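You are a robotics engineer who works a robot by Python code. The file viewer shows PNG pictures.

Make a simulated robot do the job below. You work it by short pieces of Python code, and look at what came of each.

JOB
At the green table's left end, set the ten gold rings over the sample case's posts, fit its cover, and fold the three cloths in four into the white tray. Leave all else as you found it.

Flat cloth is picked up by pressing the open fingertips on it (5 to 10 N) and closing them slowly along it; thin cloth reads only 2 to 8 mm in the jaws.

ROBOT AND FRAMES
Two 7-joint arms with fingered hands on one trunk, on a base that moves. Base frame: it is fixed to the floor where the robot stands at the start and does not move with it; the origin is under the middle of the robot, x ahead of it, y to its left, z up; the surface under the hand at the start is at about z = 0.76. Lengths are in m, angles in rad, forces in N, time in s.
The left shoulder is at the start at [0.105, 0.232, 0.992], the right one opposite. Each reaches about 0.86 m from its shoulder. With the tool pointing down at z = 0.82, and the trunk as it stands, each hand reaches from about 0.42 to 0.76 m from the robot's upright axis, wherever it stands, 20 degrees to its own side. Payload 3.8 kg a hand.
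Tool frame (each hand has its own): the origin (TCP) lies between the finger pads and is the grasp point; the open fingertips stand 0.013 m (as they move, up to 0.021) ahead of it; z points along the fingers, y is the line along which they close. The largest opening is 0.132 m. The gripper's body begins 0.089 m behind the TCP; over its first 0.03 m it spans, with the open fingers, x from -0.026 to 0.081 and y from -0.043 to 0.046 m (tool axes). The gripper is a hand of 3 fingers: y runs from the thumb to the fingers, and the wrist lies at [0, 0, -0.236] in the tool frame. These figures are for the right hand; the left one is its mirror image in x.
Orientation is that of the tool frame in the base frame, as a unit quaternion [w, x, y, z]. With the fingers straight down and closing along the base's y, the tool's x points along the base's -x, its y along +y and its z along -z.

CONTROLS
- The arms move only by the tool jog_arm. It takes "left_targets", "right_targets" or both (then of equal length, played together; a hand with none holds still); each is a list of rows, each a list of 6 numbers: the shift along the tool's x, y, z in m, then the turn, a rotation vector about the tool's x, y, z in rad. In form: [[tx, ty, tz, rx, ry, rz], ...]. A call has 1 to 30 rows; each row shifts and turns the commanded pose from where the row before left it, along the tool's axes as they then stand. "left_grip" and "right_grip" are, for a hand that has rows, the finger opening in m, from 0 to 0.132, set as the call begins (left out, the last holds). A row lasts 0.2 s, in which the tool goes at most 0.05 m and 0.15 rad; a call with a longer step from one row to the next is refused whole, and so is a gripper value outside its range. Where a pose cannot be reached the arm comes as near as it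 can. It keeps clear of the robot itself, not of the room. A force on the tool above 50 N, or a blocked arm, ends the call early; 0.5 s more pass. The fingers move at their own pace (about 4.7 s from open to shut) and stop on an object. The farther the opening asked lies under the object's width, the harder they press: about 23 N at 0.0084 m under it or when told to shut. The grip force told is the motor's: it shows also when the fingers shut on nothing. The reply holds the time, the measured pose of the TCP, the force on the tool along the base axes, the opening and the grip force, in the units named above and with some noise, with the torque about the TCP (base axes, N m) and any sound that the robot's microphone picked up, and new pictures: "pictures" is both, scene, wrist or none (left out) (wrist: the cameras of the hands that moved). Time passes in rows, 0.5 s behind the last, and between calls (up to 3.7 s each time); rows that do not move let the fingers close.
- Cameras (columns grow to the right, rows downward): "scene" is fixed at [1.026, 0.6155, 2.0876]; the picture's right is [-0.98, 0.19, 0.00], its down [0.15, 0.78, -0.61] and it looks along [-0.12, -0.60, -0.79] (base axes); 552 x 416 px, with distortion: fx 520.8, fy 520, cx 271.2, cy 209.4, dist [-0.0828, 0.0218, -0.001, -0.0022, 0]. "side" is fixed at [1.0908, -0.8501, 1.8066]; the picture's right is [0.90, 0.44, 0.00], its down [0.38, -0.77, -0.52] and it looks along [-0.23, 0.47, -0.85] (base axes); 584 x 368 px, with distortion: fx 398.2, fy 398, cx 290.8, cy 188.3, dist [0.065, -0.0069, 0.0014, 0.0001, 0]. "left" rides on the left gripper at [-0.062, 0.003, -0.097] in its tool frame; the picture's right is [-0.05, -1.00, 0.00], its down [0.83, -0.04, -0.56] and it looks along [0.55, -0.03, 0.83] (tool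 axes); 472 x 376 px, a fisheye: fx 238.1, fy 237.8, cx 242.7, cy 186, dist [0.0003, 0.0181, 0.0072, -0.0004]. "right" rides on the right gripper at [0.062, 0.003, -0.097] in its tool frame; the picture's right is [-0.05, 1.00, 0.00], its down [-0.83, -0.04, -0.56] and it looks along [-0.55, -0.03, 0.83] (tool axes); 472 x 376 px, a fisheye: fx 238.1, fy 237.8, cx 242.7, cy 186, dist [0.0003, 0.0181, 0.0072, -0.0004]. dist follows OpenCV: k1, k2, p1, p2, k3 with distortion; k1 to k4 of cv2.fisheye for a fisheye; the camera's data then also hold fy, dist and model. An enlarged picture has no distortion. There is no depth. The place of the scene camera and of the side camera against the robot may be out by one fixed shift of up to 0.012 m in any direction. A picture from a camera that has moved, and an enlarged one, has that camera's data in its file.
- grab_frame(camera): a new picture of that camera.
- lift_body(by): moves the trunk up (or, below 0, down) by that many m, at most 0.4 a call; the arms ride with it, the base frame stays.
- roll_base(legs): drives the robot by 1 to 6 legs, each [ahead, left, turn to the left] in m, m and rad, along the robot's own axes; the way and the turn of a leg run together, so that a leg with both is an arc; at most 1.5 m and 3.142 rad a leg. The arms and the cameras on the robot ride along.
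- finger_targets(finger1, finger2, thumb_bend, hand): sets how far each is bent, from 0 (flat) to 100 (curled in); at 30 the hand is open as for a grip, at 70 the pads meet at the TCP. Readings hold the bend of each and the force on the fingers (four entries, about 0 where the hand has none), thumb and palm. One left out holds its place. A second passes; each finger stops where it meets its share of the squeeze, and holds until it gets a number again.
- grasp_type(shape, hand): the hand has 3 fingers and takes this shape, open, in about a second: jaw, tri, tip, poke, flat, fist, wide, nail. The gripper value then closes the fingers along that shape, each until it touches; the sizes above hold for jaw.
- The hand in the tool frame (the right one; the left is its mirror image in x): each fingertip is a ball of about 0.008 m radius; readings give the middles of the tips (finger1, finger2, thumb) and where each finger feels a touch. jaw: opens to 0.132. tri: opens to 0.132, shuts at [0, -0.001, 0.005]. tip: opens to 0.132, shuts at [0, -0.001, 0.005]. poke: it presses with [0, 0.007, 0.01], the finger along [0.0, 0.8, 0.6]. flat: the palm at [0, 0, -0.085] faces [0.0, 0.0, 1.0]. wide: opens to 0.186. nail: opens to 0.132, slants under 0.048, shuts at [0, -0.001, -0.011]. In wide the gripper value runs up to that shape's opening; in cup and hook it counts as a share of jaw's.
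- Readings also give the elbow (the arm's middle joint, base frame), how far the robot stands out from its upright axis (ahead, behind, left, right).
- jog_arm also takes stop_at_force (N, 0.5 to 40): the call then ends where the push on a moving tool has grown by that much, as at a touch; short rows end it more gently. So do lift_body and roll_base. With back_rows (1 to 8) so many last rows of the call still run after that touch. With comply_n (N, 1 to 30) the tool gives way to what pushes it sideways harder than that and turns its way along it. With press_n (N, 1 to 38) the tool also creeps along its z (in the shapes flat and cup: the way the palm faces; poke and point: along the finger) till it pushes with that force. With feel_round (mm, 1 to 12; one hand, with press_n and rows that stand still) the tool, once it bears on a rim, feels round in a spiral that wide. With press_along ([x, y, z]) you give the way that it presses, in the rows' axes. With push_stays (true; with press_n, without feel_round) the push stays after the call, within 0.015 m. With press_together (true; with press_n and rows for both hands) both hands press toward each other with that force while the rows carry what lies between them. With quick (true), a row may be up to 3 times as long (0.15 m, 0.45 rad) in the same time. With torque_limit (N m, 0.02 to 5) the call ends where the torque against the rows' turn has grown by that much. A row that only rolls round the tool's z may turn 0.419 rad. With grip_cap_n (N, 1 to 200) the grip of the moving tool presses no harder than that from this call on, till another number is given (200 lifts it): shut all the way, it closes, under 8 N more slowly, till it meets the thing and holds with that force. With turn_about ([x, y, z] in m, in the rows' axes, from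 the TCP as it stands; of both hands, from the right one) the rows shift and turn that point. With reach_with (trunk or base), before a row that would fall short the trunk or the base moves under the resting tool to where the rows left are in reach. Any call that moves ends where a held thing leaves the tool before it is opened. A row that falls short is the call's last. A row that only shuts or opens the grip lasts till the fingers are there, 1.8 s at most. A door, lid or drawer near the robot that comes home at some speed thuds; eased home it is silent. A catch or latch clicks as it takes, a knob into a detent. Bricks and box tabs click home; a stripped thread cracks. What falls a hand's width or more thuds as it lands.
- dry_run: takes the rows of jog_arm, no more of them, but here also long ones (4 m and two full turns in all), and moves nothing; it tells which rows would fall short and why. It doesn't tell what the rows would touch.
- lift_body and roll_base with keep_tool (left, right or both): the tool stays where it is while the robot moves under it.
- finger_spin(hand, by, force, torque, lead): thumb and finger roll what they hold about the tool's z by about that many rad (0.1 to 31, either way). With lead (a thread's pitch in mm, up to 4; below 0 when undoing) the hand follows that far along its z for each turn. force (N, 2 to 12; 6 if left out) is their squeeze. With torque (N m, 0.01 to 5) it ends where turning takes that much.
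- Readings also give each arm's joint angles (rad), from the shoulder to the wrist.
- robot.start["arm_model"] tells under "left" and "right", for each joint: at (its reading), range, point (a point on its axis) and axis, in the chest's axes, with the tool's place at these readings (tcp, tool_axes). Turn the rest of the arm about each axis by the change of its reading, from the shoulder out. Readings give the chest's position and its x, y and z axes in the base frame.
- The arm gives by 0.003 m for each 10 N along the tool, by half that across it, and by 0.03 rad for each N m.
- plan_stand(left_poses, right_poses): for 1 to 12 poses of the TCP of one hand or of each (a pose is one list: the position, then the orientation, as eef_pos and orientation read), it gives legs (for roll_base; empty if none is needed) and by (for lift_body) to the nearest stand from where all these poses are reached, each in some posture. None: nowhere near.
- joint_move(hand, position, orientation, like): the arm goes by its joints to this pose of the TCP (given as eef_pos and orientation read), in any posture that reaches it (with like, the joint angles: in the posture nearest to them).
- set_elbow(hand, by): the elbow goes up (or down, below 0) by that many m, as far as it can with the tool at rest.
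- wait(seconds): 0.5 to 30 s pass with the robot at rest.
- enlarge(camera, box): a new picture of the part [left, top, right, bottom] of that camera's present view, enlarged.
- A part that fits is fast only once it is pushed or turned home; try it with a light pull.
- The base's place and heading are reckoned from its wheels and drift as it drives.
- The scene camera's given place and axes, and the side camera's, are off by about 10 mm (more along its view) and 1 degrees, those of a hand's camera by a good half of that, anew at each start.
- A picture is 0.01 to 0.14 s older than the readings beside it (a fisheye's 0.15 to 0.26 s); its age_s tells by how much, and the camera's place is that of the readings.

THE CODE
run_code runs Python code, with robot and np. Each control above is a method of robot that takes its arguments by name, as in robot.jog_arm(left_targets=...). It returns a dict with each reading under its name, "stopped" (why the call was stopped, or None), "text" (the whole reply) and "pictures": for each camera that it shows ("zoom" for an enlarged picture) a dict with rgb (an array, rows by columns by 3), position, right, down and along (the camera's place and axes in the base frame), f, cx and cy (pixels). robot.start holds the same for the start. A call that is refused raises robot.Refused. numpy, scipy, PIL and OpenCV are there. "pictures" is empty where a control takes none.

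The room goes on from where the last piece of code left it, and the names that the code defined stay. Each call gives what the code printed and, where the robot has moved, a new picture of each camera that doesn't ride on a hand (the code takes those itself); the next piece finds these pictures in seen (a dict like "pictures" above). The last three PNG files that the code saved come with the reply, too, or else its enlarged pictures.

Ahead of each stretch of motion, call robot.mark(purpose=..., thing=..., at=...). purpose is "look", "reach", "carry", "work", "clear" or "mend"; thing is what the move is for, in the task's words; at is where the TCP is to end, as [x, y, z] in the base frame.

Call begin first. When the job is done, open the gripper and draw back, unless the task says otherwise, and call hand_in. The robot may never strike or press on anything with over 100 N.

Request:
begin()

```text
The code runs in /workdir/runs/start0.
t: 0.0
left_eef_pos: [0.3682, -0.0142, 0.9196]
left_orientation: [-0.003, 0.001, 1.0, 0.003]
left_ft_force: [0.0, 0.0, 0.0]
left_ft_torque: [0.0, 0.0, 0.0]
left_grip_width: 0.1319
left_grip_force: 0.1
left_shape: jaw
left_bend: [30.0, 30.0, 30.0]
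left_finger forces: [0.0, 0.0, 0.0, 0.0, 0.1, 0.1]
left_fingertips: [[-0.0119, 0.0739, 0.0051], [0.0117, 0.0739, 0.0051], [0.0005, -0.0748, 0.0043]]
left_joint angles: [2.468, 0.777, -1.204, 1.948, -1.126, 1.674, 0.195]
left_elbow: [0.401, 0.2789, 1.114]
right_eef_pos: [0.3385, -0.2844, 0.9133]
right_orientation: [-0.002, 0.001, 1.0, -0.001]
right_ft_force: [0.0, 0.0, 0.0]
right_ft_torque: [0.0, 0.0, 0.0]
right_grip_width: 0.1319
right_grip_force: 0.1
right_shape: jaw
right_bend: [30.0, 30.0, 30.0]
right_finger forces: [0.0, 0.0, 0.0, 0.0, 0.0, 0.0]
right_fingertips: [[0.0125, 0.0737, 0.004], [-0.012, 0.0741, 0.0053], [0.0003, -0.075, 0.0041]]
right_joint angles: [1.936, 1.841, -0.747, 2.36, 2.157, -1.775, -0.447]
right_elbow: [0.192, -0.533, 1.0741]
trunk travel left (down, up): [-0.278, 0.203]
robot x, y, heading: [0.0025, 0.0014, 0.002]
stands out: [0.47, 0.29, 0.34, 0.6]
chest position: [0.0586, 0.0001, 0.9816]
chest axes: [[0.8313, 0.0, -0.5559], [0.0, 1.0, 0.0], [0.5559, 0.0, 0.8313]]
at 0 s; pictures: scene, side
```

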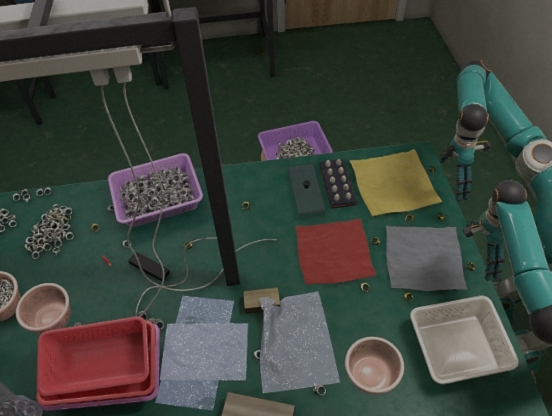

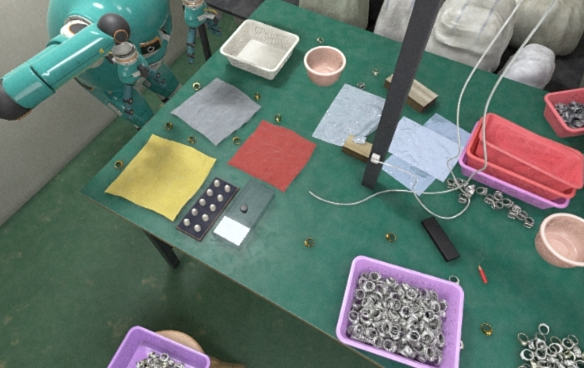

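```python
import numpy as np, cv2, os
from PIL import Image
print(robot.start.keys())
for k,v in robot.start['pictures'].items():
    print(k,{a:(b if a!='rgb' else b.shape) for a,b in v.items()})
print(robot.start['arm_model'])
def save(rgb,name,s=1):
    im=Image.fromarray(np.asarray(rgb).astype(np.uint8))
    if s!=1: im=im.resize((int(im.width*s),int(im.height*s)),Image.LANCZOS)
    im.save(name)
r=robot.enlarge(camera='scene',box=[276,130,496,310]); z=r['pictures']['zoom']; print({a:(b if a!='rgb' else b.shape) for a,b in z.items()}); save(z['rgb'],'a.png')
r=robot.enlarge(camera='side',box=[90,60,330,260]); z2=r['pictures']['zoom']; save(z2['rgb'],'b.png')
print(r['text'])
```

```text
dict_keys(['stopped', 'text', 't', 'left_eef_pos', 'left_orientation', 'left_ft_force', 'left_ft_torque', 'left_grip_width', 'left_grip_force', 'left_shape', 'left_bend', 'left_finger forces', 'left_fingertips', 'left_joint angles', 'left_elbow', 'right_eef_pos', 'right_orientation', 'right_ft_force', 'right_ft_torque', 'right_grip_width', 'right_grip_force', 'right_shape', 'right_bend', 'right_finger forces', 'right_fingertips', 'right_joint angles', 'right_elbow', 'trunk travel left (down, up)', 'robot x, y, heading', 'stands out', 'chest position', 'chest axes', 'pictures', 'arm_model'])
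scene {'position': array([1.026 , 0.6155, 2.0876]), 'right': array([-0.9811,  0.1934,  0.    ]), 'down': array([ 0.1533,  0.7779, -0.6094]), 'along': array([-0.1179, -0.5979, -0.7928]), 'f': 520.8, 'cx': 271.2, 'cy': 209.4, 'fy': 520.0, 'dist': array([-0.0828,  0.0218, -0.001 , -0.0022,  0.    ]), 'model': 'radial', 'age_s': 0.078, 'rgb': (416, 552, 3)}
right {'position': array([ 0.2769, -0.2806,  1.0103]), 'right': array([ 0.0556,  0.9984, -0.0014]), 'down': array([ 0.8318, -0.0456,  0.5531]), 'along': array([ 0.5522, -0.032 , -0.8331]), 'f': 238.1, 'cx': 242.7, 'cy': 186.0, 'fy': 237.8, 'dist': array([ 0.0003,  0.0181,  0.0072, -0.0004]), 'model': 'fisheye', 'age_s': 0.168, 'rgb': (376, 472, 3)}
left {'position': array([ 0.432 , -0.0111,  1.0169]), 'right': array([ 0.0489, -0.9989, -0.0058]), 'down': array([-0.8272, -0.0438,  0.5602]), 'along': array([-0.5598, -0.0225, -0.8283]), 'f': 238.1, 'cx': 242.7, 'cy': 186.0, 'fy': 237.8, 'dist': array([ 0.0003,  0.0181,  0.0072, -0.0004]), 'model': 'fisheye', 'age_s': 0.183, 'rgb': (376, 472, 3)}
side {'position': array([ 1.0908, -0.8501,  1.8066]), 'right': array([0.8976, 0.4408, 0.    ]), 'down': array([ 0.3768, -0.7673, -0.519 ]), 'along': array([-0.2288,  0.4658, -0.8548]), 'f': 398.2, 'cx': 290.8, 'cy': 188.3, 'fy': 398.0, 'dist': array([ 0.065 , -0.0069,  0.0014,  0.0001,  0.    ]), 'model': 'radial', 'age_s': 0.08, 'rgb': (368, 584, 3)}
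{'left': {'at': [2.46737, 0.77667, -1.2041, 1.94866, -1.12521, 1.67325, 0.19583], 'range': [[-1.15192, 2.96706], [-0.40143, 2.56563], [-2.56563, 2.56563], [0.03491, 2.51327], [-2.86234, 2.86234], [-2.00713, 2.00713], [-3.00197, 3.00197]], 'point': [[0.02, 0.1739, 0.0], [0.0327, 0.2322, 0.0347], [0.0864, 0.2547, 0.112], [0.2112, 0.279, 0.3007], [0.2057, 0.1821, 0.3233], [0.1619, -0.0154, 0.3179], [0.1921, -0.0151, 0.272]], 'axis': [[0.0, -0.9553, -0.2955], [-0.7812, -0.1845, 0.5964], [-0.5547, -0.2332, -0.7987], [0.832, -0.1702, -0.5281], [0.2165, 0.9759, 0.0266], [0.8195, -0.1965, 0.5383], [-0.55, -0.0055, 0.8352]], 'slides': [False, False, False, False, False, False, False], 'tcp': [0.2918, -0.0142, 0.1205], 'tool_axes': [[-0.8352, 0.0019, -0.55], [-0.0014, 1.0, 0.0056], [0.55, 0.0055, -0.8352]]}, 'right': {'at': [1.93522, 1.8415, -0.74683, 2.36021, 2.15758, -1.77465, -0.44698], 'range': [[-1.15192, 2.96706], [-0.40143, 2.56563], [-2.56563, 2.56563], [0.03491, 2.51327], [-2.86234, 2.86234], [-2.00713, 2.00713], [-3.00197, 3.00197]], 'point': [[0.02, -0.1739, 0.0], [0.0391, -0.2347, 0.0264], [0.0417, -0.3268, 0.056], [0.0589, -0.5329, 0.1509], [0.0905, -0.4626, 0.2142], [0.1397, -0.2841, 0.2958], [0.1701, -0.2841, 0.25]], 'axis': [[0.0, -0.9553, 0.2955], [0.3564, -0.2761, -0.8926], [0.0275, -0.9518, 0.3054], [-0.9275, 0.0897, 0.3629], [0.2431, 0.8822, 0.4032], [0.75, -0.4346, 0.4986], [0.5531, -0.0012, -0.8331]], 'slides': [False, False, False, False, False, False, False], 'tcp': [0.2704, -0.2843, 0.0989], 'tool_axes': [[-0.8331, 0.0026, -0.5531], [0.0028, 1.0, 0.0004], [0.5531, -0.0012, -0.8331]]}}
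{'position': array([1.026 , 0.6155, 2.0876]), 'right': array([-0.9811,  0.1934,  0.    ]), 'down': array([ 0.1533,  0.7779, -0.6094]), 'along': array([-0.1179, -0.5979, -0.7928]), 'f': 1181.5, 'cx': 9.8, 'cy': 183.6, 'age_s': 0.078, 'rgb': (417, 552, 3)}
1.87 times; it has an f, cx and cy of its own
at 0 s; pictures: a.png, b.png
```

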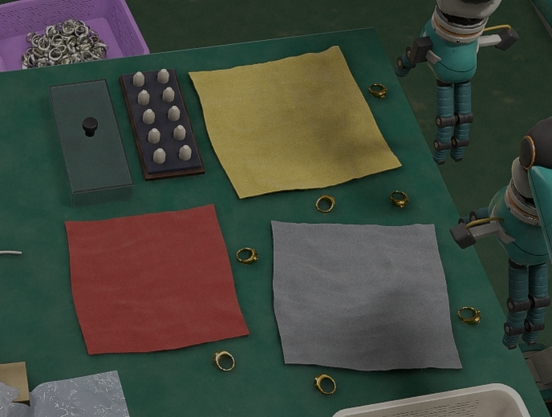

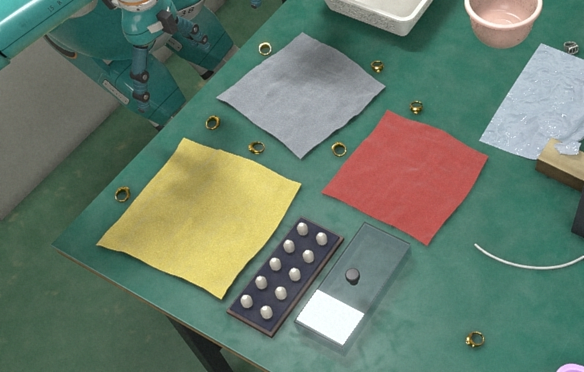

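```python
def zoom(cam,box,name=None,s=1):
    r=robot.enlarge(camera=cam,box=[int(b) for b in box]); z=r['pictures']['zoom']
    if name: save(z['rgb'],name,s)
    return z
def ray(c,u,v):
    f=c['f']; fy=c.get('fy',f)
    if 'dist' in c and c.get('model')=='fisheye':
        K=np.array([[f,0,c['cx']],[0,fy,c['cy']],[0,0,1.]])
        p=cv2.fisheye.undistortPoints(np.array([[[u,v]]],float),K,np.array(c['dist'],float))[0,0]
    elif 'dist' in c:
        K=np.array([[f,0,c['cx']],[0,fy,c['cy']],[0,0,1.]])
        p=cv2.undistortPoints(np.array([[[u,v]]],float),K,np.array(c['dist'],float))[0,0]
    else: p=np.array([(u-c['cx'])/f,(v-c['cy'])/fy])
    d=c['right']*p[0]+c['down']*p[1]+c['along']
    return np.array(c['position'],float),d/np.linalg.norm(d)
def onz(c,u,v,z=0.76):
    o,d=ray(c,u,v); return o+d*(z-o[2])/d[2]
def proj(c,P):
    P=np.atleast_2d(np.array(P,float))-c['position']
    X=np.stack([P@c['right'],P@c['down'],P@c['along']],1)
    f=c['f']; fy=c.get('fy',f)
    K=np.array([[f,0,c['cx']],[0,fy,c['cy']],[0,0,1.]])
    if 'dist' in c and c.get('model')=='fisheye':
        p,_=cv2.fisheye.projectPoints(X[:,None,:],np.zeros(3),np.zeros(3),K,np.array(c['dist'],float))
    elif 'dist' in c:
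        p,_=cv2.projectPoints(X[:,None,:],np.zeros(3),np.zeros(3),K,np.array(c['dist'],float))
    else:
        return np.stack([X[:,0]/X[:,2]*f+c['cx'],X[:,1]/X[:,2]*fy+c['cy']],1)
    return p[:,0,:]
def tri(*rays):
    A=np.zeros((3,3));b=np.zeros(3)
    for o,d in rays:
        M=np.eye(3)-np.outer(d,d);A+=M;b+=M@o
    p=np.linalg.solve(A,b)
    return p,[float(np.linalg.norm(np.cross(p-o,d))) for o,d in rays]
np.set_printoptions(precision=4,suppress=True)
S0=robot.start['pictures']
za=zoom('scene',[0,150,280,360],'a.png',2)
zb=zoom('side',[280,160,584,368],'b.png',2)
zc=zoom('side',[200,0,480,180],'c.png',2)
```

```text
at 0 s; pictures: a.png, b.png, c.png
```

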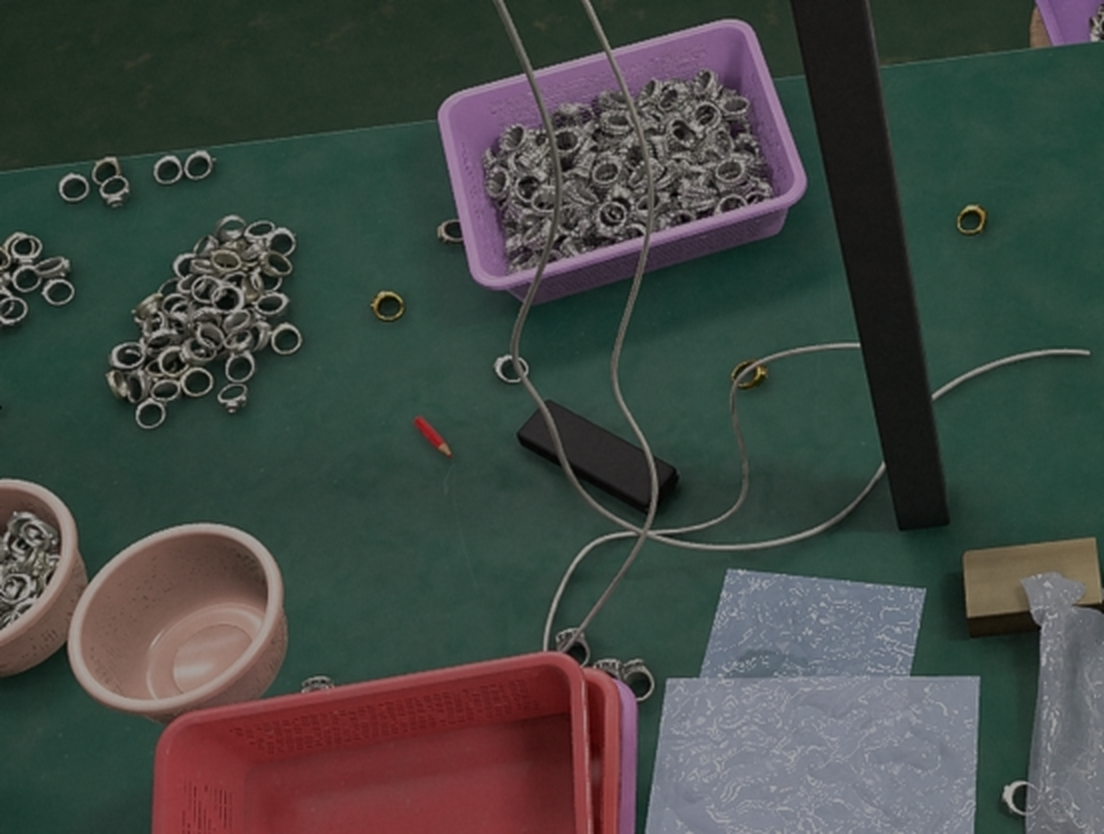

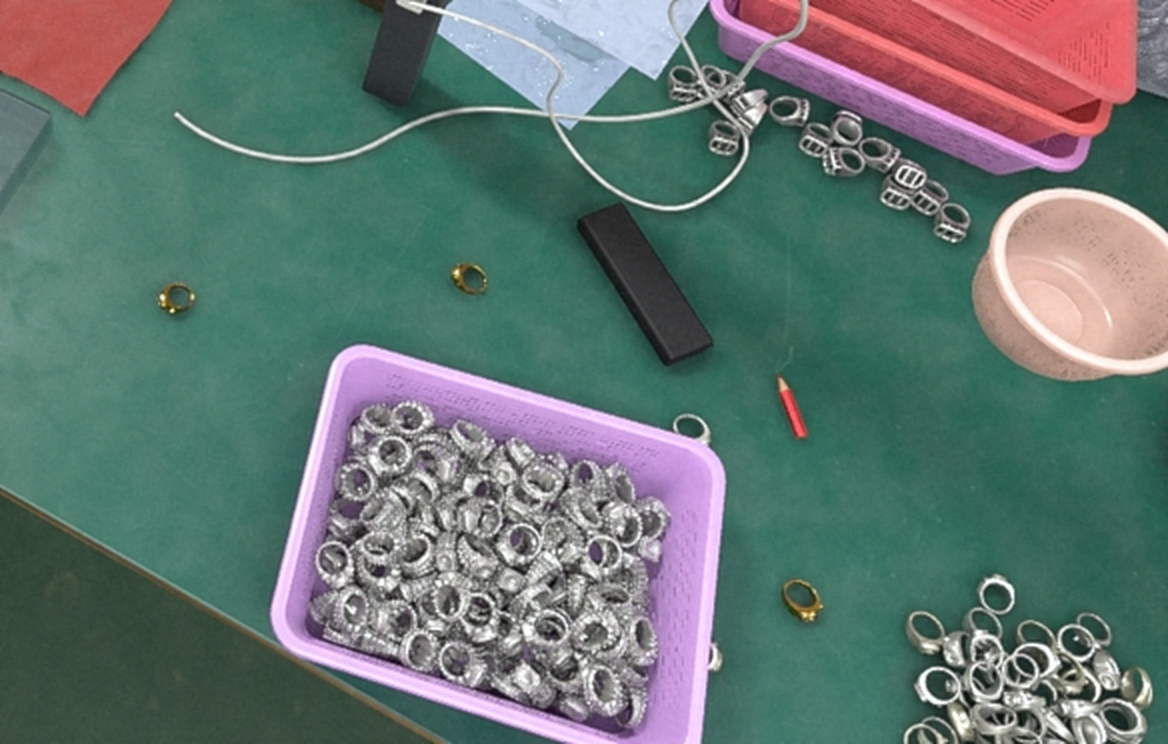

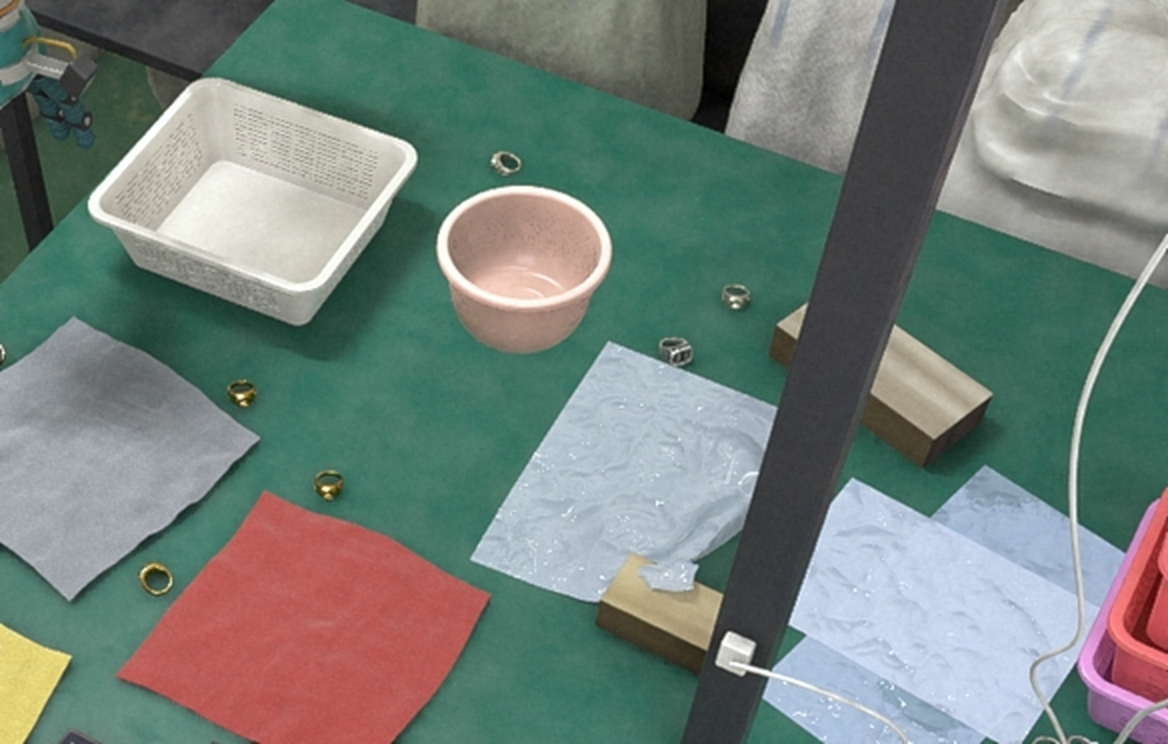

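```python
SC=S0['scene'];SD=S0['side']
pairs={'r_yel':((441,172.5),(119,164)),'r2':((441.5,216.5),(169.5,126)),'r3':((409.5,218.5),(193,139)),'r4':((377,241),(238,140)),'r5':((473,265.5),(197,85)),'r6':((408.5,297),(258.5,96)),'r7':((366,287),(279,118)),
'f1':((246,205),(308,242.5)),'f2':((189,245),(390.5,237)),'f3':((95,227),(487,329))}
for k,(a,b) in pairs.items():
    p,e=tri(ray(SC,*a),ray(SD,*b)); print(k,p,np.round(e,4),onz(SC,*a,0.765),onz(SD,*b,0.765))
zs=zoom('scene',[280,145,372,220],'a.png',2)
zd=zoom('side',[170,170,280,255],'b.png',2)
print(zs['f'],zd['f'])
save(S0['right']['rgb'],'c.png',2)
```

```text
r_yel [ 0.2421 -0.4288  0.7439] [0.0237 0.0237] [ 0.2274 -0.4258  0.765 ] [ 0.2881 -0.4398  0.765 ]
r2 [ 0.319  -0.2395  0.7661] [0.0167 0.0167] [ 0.2995 -0.248   0.765 ] [ 0.3386 -0.2421  0.765 ]
r3 [ 0.4224 -0.2525  0.7674] [0.0155 0.0155] [ 0.4043 -0.2607  0.765 ] [ 0.439  -0.2538  0.765 ]
r4 [ 0.5544 -0.1907  0.7678] [0.0184 0.0184] [ 0.5338 -0.1985  0.765 ] [ 0.5735 -0.1919  0.765 ]
r5 [ 0.3026 -0.0434  0.776 ] [0.0178 0.0178] [ 0.276  -0.0559  0.765 ] [ 0.3165 -0.0402  0.765 ]
r6 [0.5241 0.0114 0.7695] [0.0163 0.0163] [0.505  0.0048 0.765 ] [0.5401 0.0112 0.765 ]
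r7 [ 0.6338 -0.0459  0.7668] [0.0172 0.0172] [ 0.6153 -0.0511  0.765 ] [ 0.6516 -0.0475  0.765 ]
f1 [ 0.9191 -0.4188  0.7578] [0.0142 0.0142] [ 0.9056 -0.4152  0.765 ] [ 0.9345 -0.4218  0.765 ]
f2 [ 1.1195 -0.3004  0.759 ] [0.0176 0.0176] [ 1.1016 -0.2958  0.765 ] [ 1.1368 -0.3028  0.765 ]
f3 [ 1.4089 -0.4319  0.7568] [0.0196 0.0196] [ 1.3864 -0.4202  0.765 ] [ 1.4268 -0.4337  0.765 ]
2878.3 1747.0
at 0 s; pictures: a.png, b.png, c.png
```

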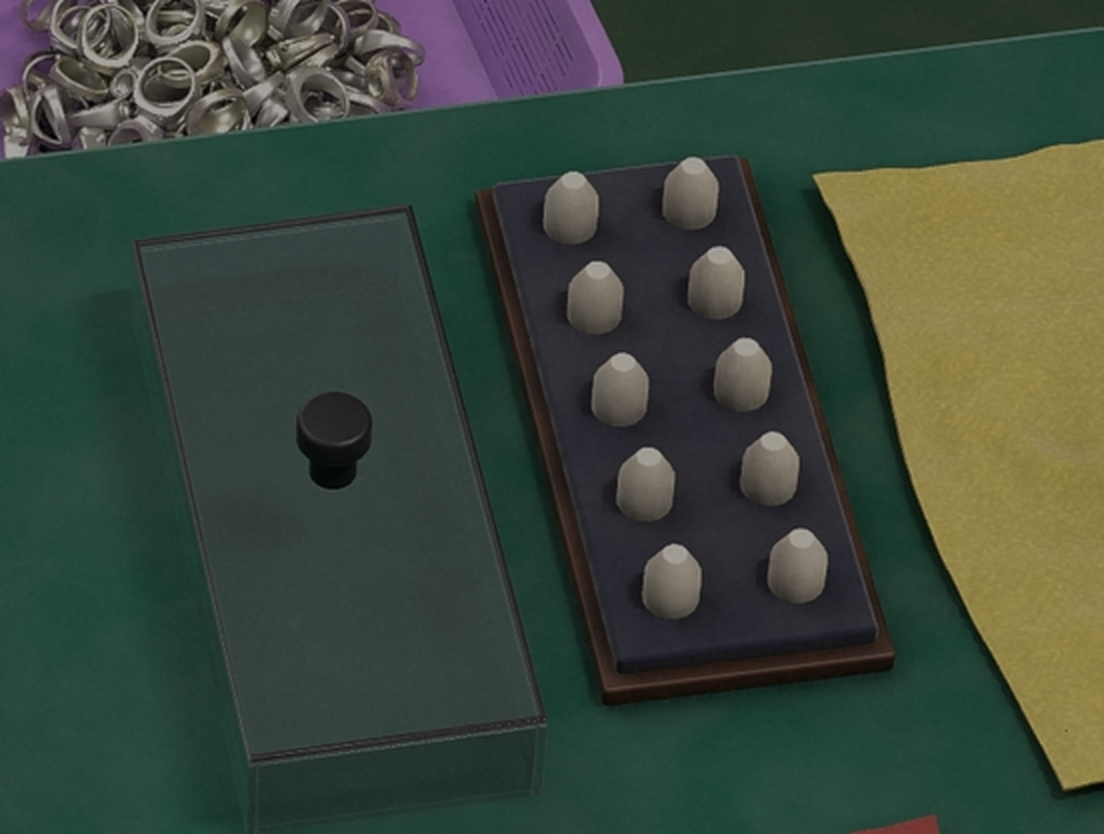

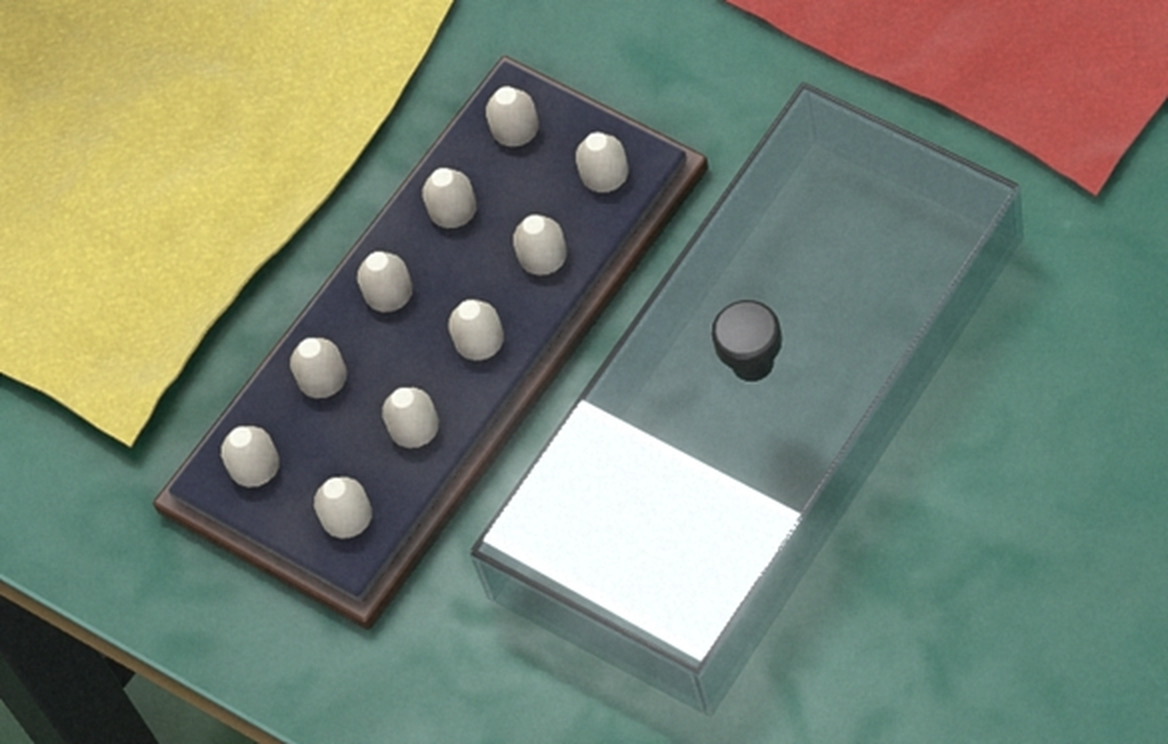

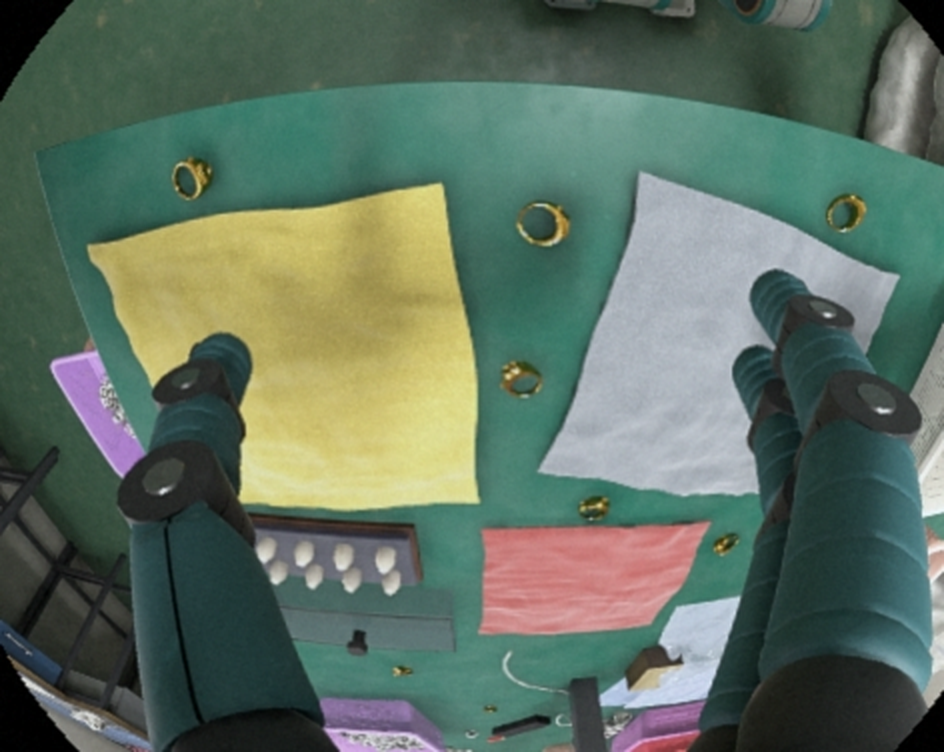

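```python
save(S0['left']['rgb'],'a.png',2)
save(S0['scene']['rgb'],'b.png',2)
save(S0['side']['rgb'],'c.png',2)
```

```text
at 0 s; pictures: a.png, b.png, c.png
```

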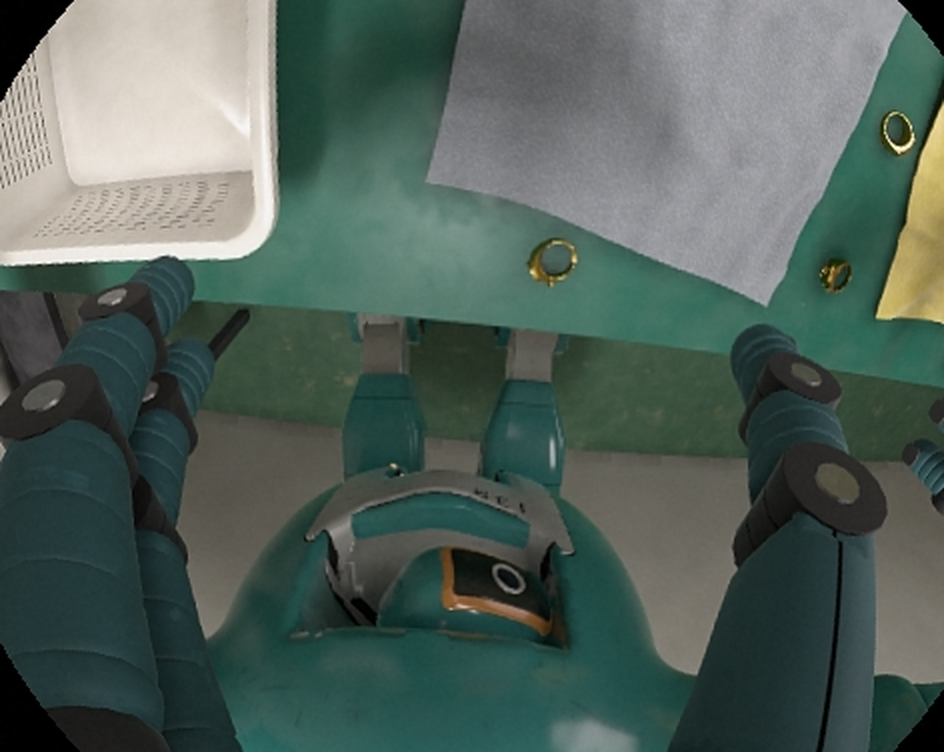

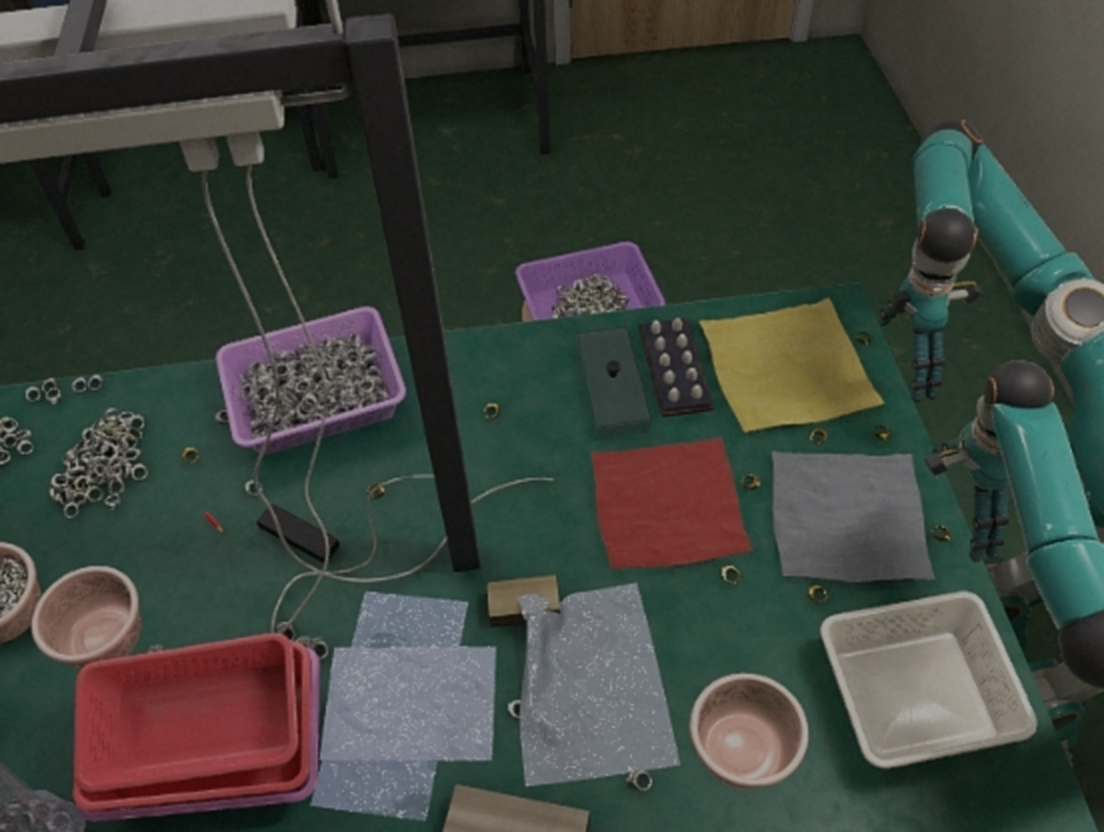

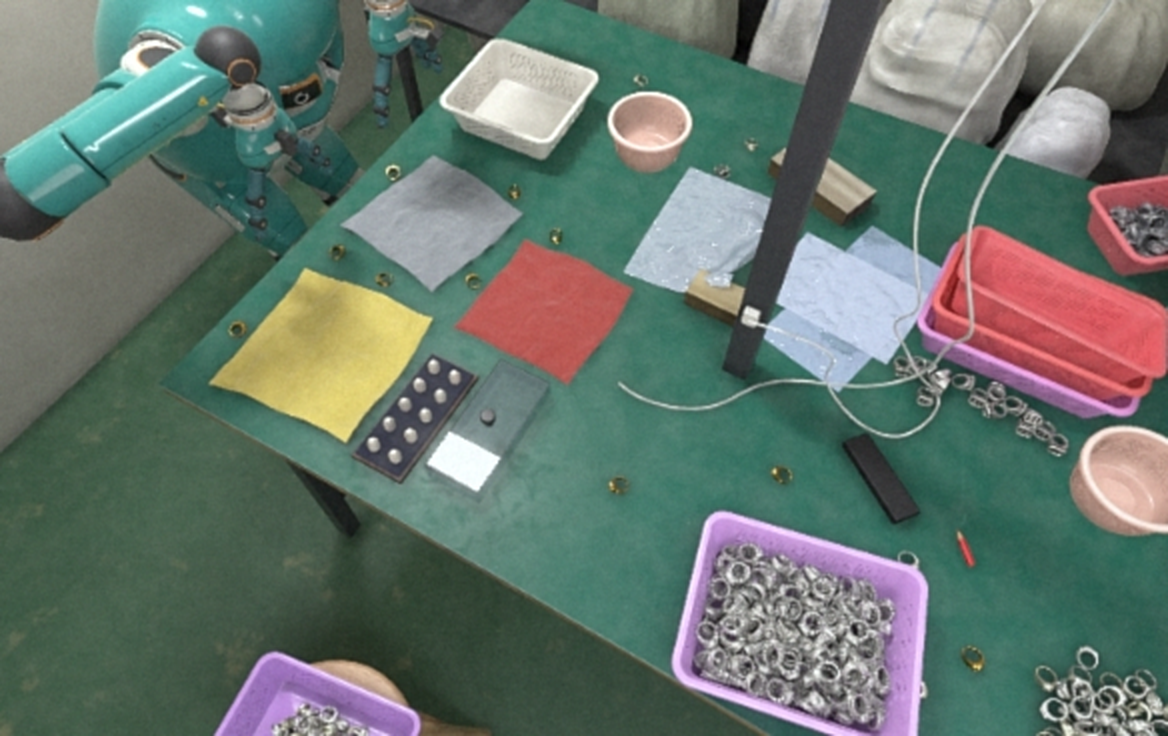

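```python
from scipy.optimize import least_squares
from scipy.spatial.transform import Rotation as Rot
h2=lambda u,v:((u+0.5)/2-0.5,(v+0.5)/2-0.5)
obs={
'Ya':dict(scene=(831,299),side=(210,382),right=(88,245)),
'Yb':dict(scene=(884,405),side=(304,269),right=(442,183),left=(876,318)),
'Yc':dict(scene=(746,432),side=(432,319),right=(479,502)),
'Yd':dict(scene=(701,321),side=(346,442)),
'Ga':dict(scene=(912,454),side=(342,225),right=(640,172),left=(767,305)),
'Gb':dict(scene=(934,578),side=(434,156),right=(899,275),left=(426,181)),
'Gc':dict(scene=(783,575),side=(522,214)),
'Gd':dict(scene=(772,452),side=(432,291),right=(538,471)),
'Ra':dict(scene=(722,438),side=(456,326),right=(482,529)),
'Rb':dict(scene=(751,550),side=(525,240),right=(711,521)),
'Rc':dict(scene=(611,567),side=(632,289)),
'Rd':dict(scene=(592,451),side=(567,382),right=(479,633)),
'T':dict(scene=(864,283),side=(163,385),right=(35,153)),
'r1':dict(scene=(864,339),side=(237,328),right=(191,178)),
'r2':dict(scene=(882,433),side=(338,252),right=(543,224),left=(835,275)),
'r3':dict(scene=(819,436),side=(384,279),right=(521,379),left=(898,132)),
'r4':dict(scene=(751,481),side=(473,281),right=(594,508)),
'r5':dict(scene=(941,532),side=(393,172),right=(846,212),left=(553,261)),
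'r6':dict(scene=(818,593),side=(515,191)),
'r7':dict(scene=(730,574),side=(556,236),right=(726,544)),
'f1':dict(scene=(492,410),side=(618,485),right=(402,671)),
'f2':dict(scene=(377,491),side=(781,474),right=(490,709)),
'f3':dict(scene=(190,455),side=(973,658)),
'wire':dict(scene=(553,479),side=(620,383),right=(509,653)),
'pencil':dict(scene=(221,531),side=(959,532)),
'bag':dict(scene=(638,584),side=(625,272)),
'bag2':dict(scene=(678,765),side=(691,168)),
'knob':dict(scene=(613,366),side=(487,415)),
}
zpri={k:(0.002 if k[0] in 'YGR' else 0.0 if k=='T' else 0.006 if k[0] in 'rf' else None) for k in obs}
cams=['scene','side','right','left']
def adj(c,p):
    R=Rot.from_rotvec(p[3:6]).as_matrix(); d=dict(c)
    d['position']=c['position']+p[:3]
    for a in('right','down','along'): d[a]=R@c[a]
    return d
names=list(obs)
X0=np.array([tri(*[ray(S0[c],*h2(*uv)) for c,uv in obs[k].items()])[0] for k in names])
def res(x):
    cp=x[:24].reshape(4,6); zt=x[24]; X=x[25:].reshape(-1,3); r=[]
    C={c:adj(S0[c],cp[i]) for i,c in enumerate(cams)}
    for k,P in zip(names,X):
        for c,uv in obs[k].items(): r+=list((proj(C[c],P)[0]-h2(*uv))/0.6)
        if zpri[k] is not None: r.append((P[2]-zt-zpri[k])/0.002)
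    for i,c in enumerate(cams):
        s=(0.012,0.015) if i<2 else (0.005,0.008)
        r+=list(cp[i,:3]/s[0])+list(cp[i,3:]/s[1])
    r.append((zt-0.76)/0.01)
    return np.array(r)
sol=least_squares(res,np.r_[np.zeros(24),0.76,X0.ravel()],loss='soft_l1')
CP={c:sol.x[:24].reshape(4,6)[i] for i,c in enumerate(cams)}
print(CP,sol.x[24],np.sqrt(np.mean(sol.fun**2)))
PT=dict(zip(names,sol.x[25:].reshape(-1,3)))
for k in names: print(k,PT[k],{c:np.round(proj(adj(S0[c],CP[c]),PT[k])[0]-h2(*uv),1).tolist() for c,uv in obs[k].items()})
```

```text
{'scene': array([-0.0009, -0.0004,  0.0038, -0.0072, -0.035 , -0.0036]), 'side': array([ 0.0031, -0.0014,  0.0031, -0.0077, -0.0028, -0.0101]), 'right': array([ 0.0032,  0.0047,  0.0013,  0.0074, -0.0086,  0.0004]), 'left': array([-0.0038, -0.004 , -0.0045,  0.0023,  0.0013,  0.0018])} 0.7639818799799551 0.6511777147991397
Ya [ 0.3268 -0.54    0.7683] {'scene': [-0.3, 0.1], 'side': [0.2, 0.2], 'right': [-0.0, -0.2]}
Yb [ 0.3266 -0.2994  0.7679] {'scene': [0.2, -0.5], 'side': [1.3, -0.2], 'right': [-0.2, -0.3], 'left': [-0.1, -0.5]}
Yc [ 0.5641 -0.2957  0.7687] {'scene': [-0.5, -0.0], 'side': [0.5, -0.5], 'right': [-0.2, -0.5]}
Yd [ 0.5641 -0.5379  0.7676] {'scene': [-0.0, 0.8], 'side': [-0.2, 0.2]}
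Ga [ 0.3238 -0.1965  0.7675] {'scene': [-0.2, 0.1], 'side': [-0.4, 0.1], 'right': [-0.1, 0.1], 'left': [-0.3, 0.1]}
Gb [0.3791 0.0152 0.7666] {'scene': [0.3, 0.2], 'side': [-0.2, -0.2], 'right': [-0.1, -0.0], 'left': [0.1, -0.2]}
Gc [ 0.5893 -0.0394  0.7663] {'scene': [0.2, -0.0], 'side': [0.1, 0.2]}
Gd [ 0.5349 -0.2499  0.767 ] {'scene': [-0.0, 0.0], 'side': [0.1, 0.2], 'right': [0.0, -0.1]}
Ra [ 0.6033 -0.2946  0.7666] {'scene': [-0.3, -0.2], 'side': [-0.6, 0.5], 'right': [0.5, -0.0]}
Rb [ 0.6211 -0.0879  0.7669] {'scene': [0.4, 0.3], 'side': [0.3, -0.1], 'right': [-0.4, -0.0]}
Rc [ 0.827  -0.1062  0.7668] {'scene': [0.3, 0.1], 'side': [0.2, 0.4]}
Rd [ 0.8087 -0.3115  0.7687] {'scene': [0.1, 0.5], 'side': [-0.1, 0.5], 'right': [0.0, -0.0]}
T [ 0.2564 -0.5696  0.7628] {'scene': [-1.5, 0.1], 'side': [-1.4, -1.4], 'right': [0.1, 0.1]}
r1 [ 0.3027 -0.4416  0.7682] {'scene': [0.4, -0.7], 'side': [1.2, -0.1], 'right': [-0.1, 0.0]}
r2 [ 0.352  -0.2475  0.7666] {'scene': [-0.0, -0.3], 'side': [0.0, 0.1], 'right': [0.5, -0.4], 'left': [1.2, -0.2]}
r3 [ 0.452  -0.2619  0.7676] {'scene': [0.2, 0.1], 'side': [0.2, -0.1], 'right': [-0.1, 0.7], 'left': [-0.2, 0.4]}
r4 [ 0.5836 -0.2033  0.7678] {'scene': [0.3, 0.3], 'side': [-0.2, -0.1], 'right': [-0.1, 0.4]}
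r5 [ 0.338  -0.0542  0.7685] {'scene': [0.1, -0.1], 'side': [0.1, 0.4], 'right': [-0.0, 0.3], 'left': [-0.1, 0.3]}
r6 [0.5528 0.001  0.7698] {'scene': [-0.3, 0.1], 'side': [-0.3, -0.2]}
r7 [ 0.6638 -0.0576  0.768 ] {'scene': [0.0, -0.1], 'side': [0.0, -0.3], 'right': [-0.0, 0.1]}
f1 [ 0.9471 -0.4298  0.7688] {'scene': [0.1, -0.2], 'side': [0.0, 0.0], 'right': [0.1, 0.2]}
f2 [ 1.1471 -0.3144  0.7689] {'scene': [-0.1, -0.5], 'side': [-0.0, -0.1], 'right': [0.2, -0.0]}
f3 [ 1.4344 -0.4476  0.7693] {'scene': [0.1, -0.2], 'side': [0.2, -0.1]}
wire [ 0.8799 -0.2769  0.7671] {'scene': [-0.5, -0.1], 'side': [-0.5, 0.1], 'right': [0.4, -0.0]}
pencil [ 1.3868 -0.2918  0.7684] {'scene': [0.1, -0.0], 'side': [0.1, 0.0]}
bag [ 0.7973 -0.074   0.7611] {'scene': [-0.5, 0.2], 'side': [-0.7, -0.2]}
bag2 [0.8108 0.1938 0.7612] {'scene': [0.0, -0.0], 'side': [0.0, 0.0]}
knob [ 0.7455 -0.4335  0.8204] {'scene': [0.3, -0.1], 'side': [0.2, 0.1]}
at 0 s; pictures: none, as the robot has not moved
```

```python
def cal(c,name): return adj(c,CP[name])
SCc=cal(SC,'scene');SDc=cal(SD,'side')
zsC=cal(zs,'scene');zdC=cal(zd,'side')
def T2(a,b,A=None,B=None):
    A=A or SCc;B=B or SDc
    return tri(ray(A,*h2(*a)),ray(B,*h2(*b)))
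# post tops
ps={'n0':((693,164),(240,436)),'n1':((720,255),(311,347)),'n2':((745,346),(378,261)),'n3':((773,440),(443,177)),'n4':((801,537),(506,96)),
'f0':((572,180),(336,487)),'f1':((597,269),(403,397)),'f2':((622,361),(471,309)),'f3':((648,456),(535,224)),'f4':((674,553),(597,141))}
POST={}
for k,(a,b) in ps.items():
    p,e=T2(a,b,zsC,zdC);POST[k]=p;print(k,p,np.round(e,4))
for k,(a,b) in {'knobtop':((334,418),(746,326)),'cov_n-':((411,207),(472,552)),'cov_f-':((135,242),(697,669)),'cov_n+':((546,717),(804,84)),'cov_f+':((250,755),(1018,185)),
 'base_n-':((746,157),(155,504)),'base_f-':((476,191),(369,620)),'base_n+':((894,653),(503,57)),'base_f+':((604,692),(708,160)),
 'pad_n-':((737,156),(171,494)),'pad_f-':((494,184),(358,594)),'pad_n+':((876,626),(506,63)),'pad_f+':((618,660),(685,153))}.items():
    p,e=T2(a,b,zsC,zdC);print(k,p,np.round(e,4))
print('tray')
for a,b in [((976,592),(439,104)),((1038,731),(496,39)),((876,769),(600,70)),((820,621),(546,146))]: print(T2(a,b))
print('table edge -y',[onz(SCc,*h2(*p),0.763) for p in [(0,383),(440,329),(863,283)]],[onz(SDc,*h2(*p),0.763) for p in [(163,385),(500,588),(760,735)]])
print('table near',[onz(SCc,*h2(*p),0.763) for p in [(980,547),(1100,825)]],[onz(SDc,*h2(*p),0.763) for p in [(530,0),(380,155)]])
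print('stool basket',T2((636,241),(272,651)),T2((515,268),(420,716)))
print('lamp post',onz(SCc,*h2(455,571),0.763),onz(SCc,*h2(480,568),0.763),onz(SDc,*h2(723,370),0.763),onz(SDc,*h2(745,378),0.763))
print('purple basket',[T2(a,b) for a,b in [((376,307),(672,672)),((406,395),(714,511)),((240,448),(927,575))]])
```

```text
n0 [ 0.6097 -0.5281  0.7966] [0. 0.]
n1 [ 0.6122 -0.4906  0.7962] [0.0003 0.0003]
n2 [ 0.615  -0.4538  0.7965] [0.0002 0.0002]
n3 [ 0.6174 -0.4167  0.7966] [0.0003 0.0003]
n4 [ 0.6198 -0.3798  0.7963] [0.0003 0.0003]
f0 [ 0.6473 -0.5301  0.7966] [0.0001 0.0001]
f1 [ 0.6495 -0.4933  0.7965] [0.0001 0.0001]
f2 [ 0.6523 -0.4561  0.7968] [0.0004 0.0004]
f3 [ 0.6546 -0.4191  0.7965] [0.0004 0.0004]
f4 [ 0.6571 -0.3821  0.7966] [0.0002 0.0002]
knobtop [ 0.7459 -0.4332  0.8218] [0.0003 0.0003]
cov_n- [ 0.6978 -0.5307  0.7962] [0.0005 0.0005]
cov_f- [ 0.7824 -0.535   0.7974] [0.0002 0.0002]
cov_n+ [ 0.7091 -0.3321  0.7972] [0.0008 0.0008]
cov_f+ [ 0.7936 -0.3369  0.7983] [0.0006 0.0006]
base_n- [ 0.5842 -0.552   0.7683] [0.0004 0.0004]
base_f- [ 0.6697 -0.5568  0.7688] [0.0005 0.0005]
base_n+ [ 0.5974 -0.3533  0.7685] [0.0003 0.0003]
base_f+ [ 0.683  -0.3588  0.7678] [0.0006 0.0006]
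pad_n- [ 0.589  -0.5482  0.7735] [0.0009 0.0009]
pad_f- [ 0.6649 -0.5526  0.7755] [0.0001 0.0001]
pad_n+ [ 0.6025 -0.3585  0.7758] [0.0009 0.0009]
pad_f+ [ 0.6778 -0.3634  0.7756] [0.0003 0.0003]
tray
(array([0.3646, 0.0769, 0.8301]), [0.0012094224856496383, 0.0012094224856498733])
(array([0.372 , 0.2763, 0.8306]), [0.0006745354608309511, 0.0006745354608311441])
(array([0.5895, 0.276 , 0.8362]), [1.936034960784202e-05, 1.936034960772747e-05])
(array([0.5841, 0.0682, 0.828 ]), [0.00048364692752475184, 0.0004836469275247698])
table edge -y [array([ 1.77  , -0.6838,  0.763 ]), array([ 1.0054, -0.6305,  0.763 ]), array([ 0.2526, -0.5693,  0.763 ])] [array([ 0.2633, -0.5717,  0.763 ]), array([ 0.8657, -0.627 ,  0.763 ]), array([ 1.229 , -0.6453,  0.763 ])]
table near [array([ 0.2899, -0.0197,  0.763 ]), array([0.3155, 0.3894, 0.763 ])] [array([0.3275, 0.4945, 0.763 ]), array([ 0.2889, -0.023 ,  0.763 ])]
stool basket (array([ 0.6136, -0.8158,  0.7115]), [0.009246959116622622, 0.009246959116622544]) (array([ 0.843 , -0.8003,  0.7131]), [0.0017462651226364196, 0.0017462651226363354])
lamp post [ 1.05   -0.1516  0.763 ] [ 1.0135 -0.1487  0.763 ] [ 1.0133 -0.1844  0.763 ] [ 1.0484 -0.1834  0.763 ]
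purple basket [(array([ 1.1064, -0.6407,  0.8319]), [0.0013165292279093232, 0.001316529227909412]), (array([ 1.0802, -0.4361,  0.8353]), [0.0024632806637703876, 0.002463280663770147]), (array([ 1.3432, -0.3969,  0.8278]), [0.0031566987380323586, 0.003156698738032696])]
at 0 s; pictures: none, as the robot has not moved
```

```python
RN=['r1','r2','r3','r4','r5','r6','r7','f1','f2','f3']
def patch(cam,P,half=0.03,size=220,zc=None):
    c=cal(S0[cam],cam); uv=proj(c,P)[0]
    W,H=S0[cam]['rgb'].shape[1],S0[cam]['rgb'].shape[0]
    w=W/12;h=H/12
    u=np.clip(uv[0],w,W-w);v=np.clip(uv[1],h,H-h)
    z=cal(zoom(cam,[u-w,v-h,u+w,v+h]),cam)
    return z
def ortho(c,P,half=0.03,n=240,z=None):
    # top-down rectified patch: image up = +x, left = +y
    z=P[2] if z is None else z
    g=np.linspace(half,-half,n)
    Y,X=np.meshgrid(P[1]+g,P[0]+g)
    uv=proj(c,np.stack([X.ravel(),Y.ravel(),np.full(X.size,z)],1)).reshape(n,n,2).astype(np.float32)
    return cv2.remap(np.asarray(c['rgb']).astype(np.uint8),uv[...,0],uv[...,1],cv2.INTER_CUBIC)
rows=[]
RZ={}
for cam in('scene','side'):
    ims=[]
    for k in RN:
        z=patch(cam,PT[k]);RZ[cam,k]=z
        im=ortho(z,PT[k],0.025,240).copy(); cv2.putText(im,k,(3,15),0,0.5,(255,255,255)); ims.append(im)
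    rows.append(ims)
M=np.vstack([np.hstack(rows[0][:5]),np.hstack(rows[1][:5]),np.hstack(rows[0][5:]),np.hstack(rows[1][5:])])
save(M,'a.png')
z=zoom('right',[235,80,310,140],'b.png'); z=zoom('left',[240,100,315,160],'c.png')
```

```text
at 0 s; pictures: a.png, b.png, c.png
```

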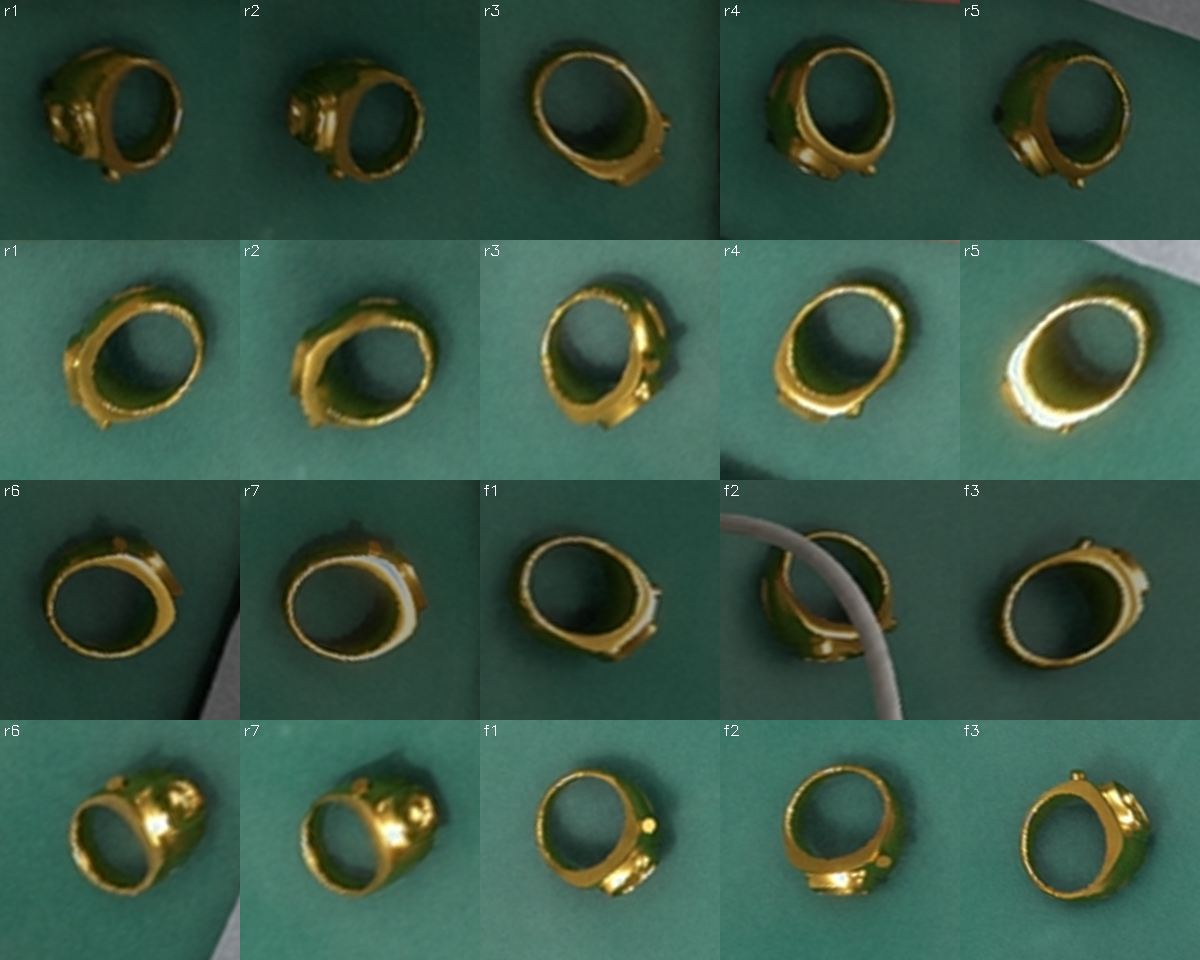

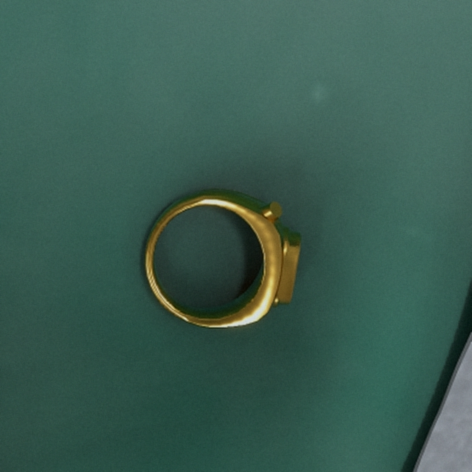

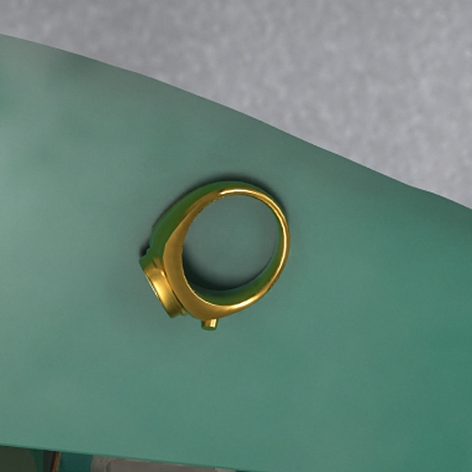

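```python
import time
def hzoom(cam,P,c=None,half=30):
    c=c or cal(S0[cam],cam); uv=proj(c,P)[0]
    u=np.clip(uv[0],half,472-half);v=np.clip(uv[1],half,376-half)
    return zoom(cam,[u-half,v-half,u+half,v+half])
ims=[]
for cam,k in [('right','r1'),('right','r2'),('right','r3'),('right','r5'),('right','r4'),('right','r7'),('left','r5'),('left','r3'),('left','r2')]:
    z=cal(hzoom(cam,PT[k]),cam);RZ[cam,k]=z
    uv=proj(z,PT[k])[0].astype(int)
    im=np.pad(np.asarray(z['rgb']),((130,130),(130,130),(0,0)))[uv[1]:uv[1]+260,uv[0]:uv[0]+260]
    im=cv2.resize(im.astype(np.uint8),(390,390),interpolation=cv2.INTER_CUBIC);cv2.putText(im,cam+k,(3,15),0,0.5,(255,255,255)); ims.append(im)
    print(cam,k,z['f'],z['rgb'].shape,np.linalg.norm(PT[k]-z['position']))
save(np.vstack([np.hstack(ims[i:i+3]) for i in(0,3,6)]),'a.png')
```

```text
right r1 984.8 (472, 472, 3) 0.2953405791210902
right r2 1621.3 (472, 472, 3) 0.2569696587507779
right r3 1760.8 (472, 472, 3) 0.2988631548712863
right r5 839.3 (472, 472, 3) 0.3340228093351632
right r4 1600.7 (472, 472, 3) 0.3960219951052737
right r7 1209.3 (472, 472, 3) 0.5042154026718427
left r5 1699.6 (472, 472, 3) 0.2629119785855908
left r3 615.3 (472, 472, 3) 0.3484943166370411
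left r2 944.6 (472, 472, 3) 0.34678715881865374
at 0 s; pictures: a.png
```

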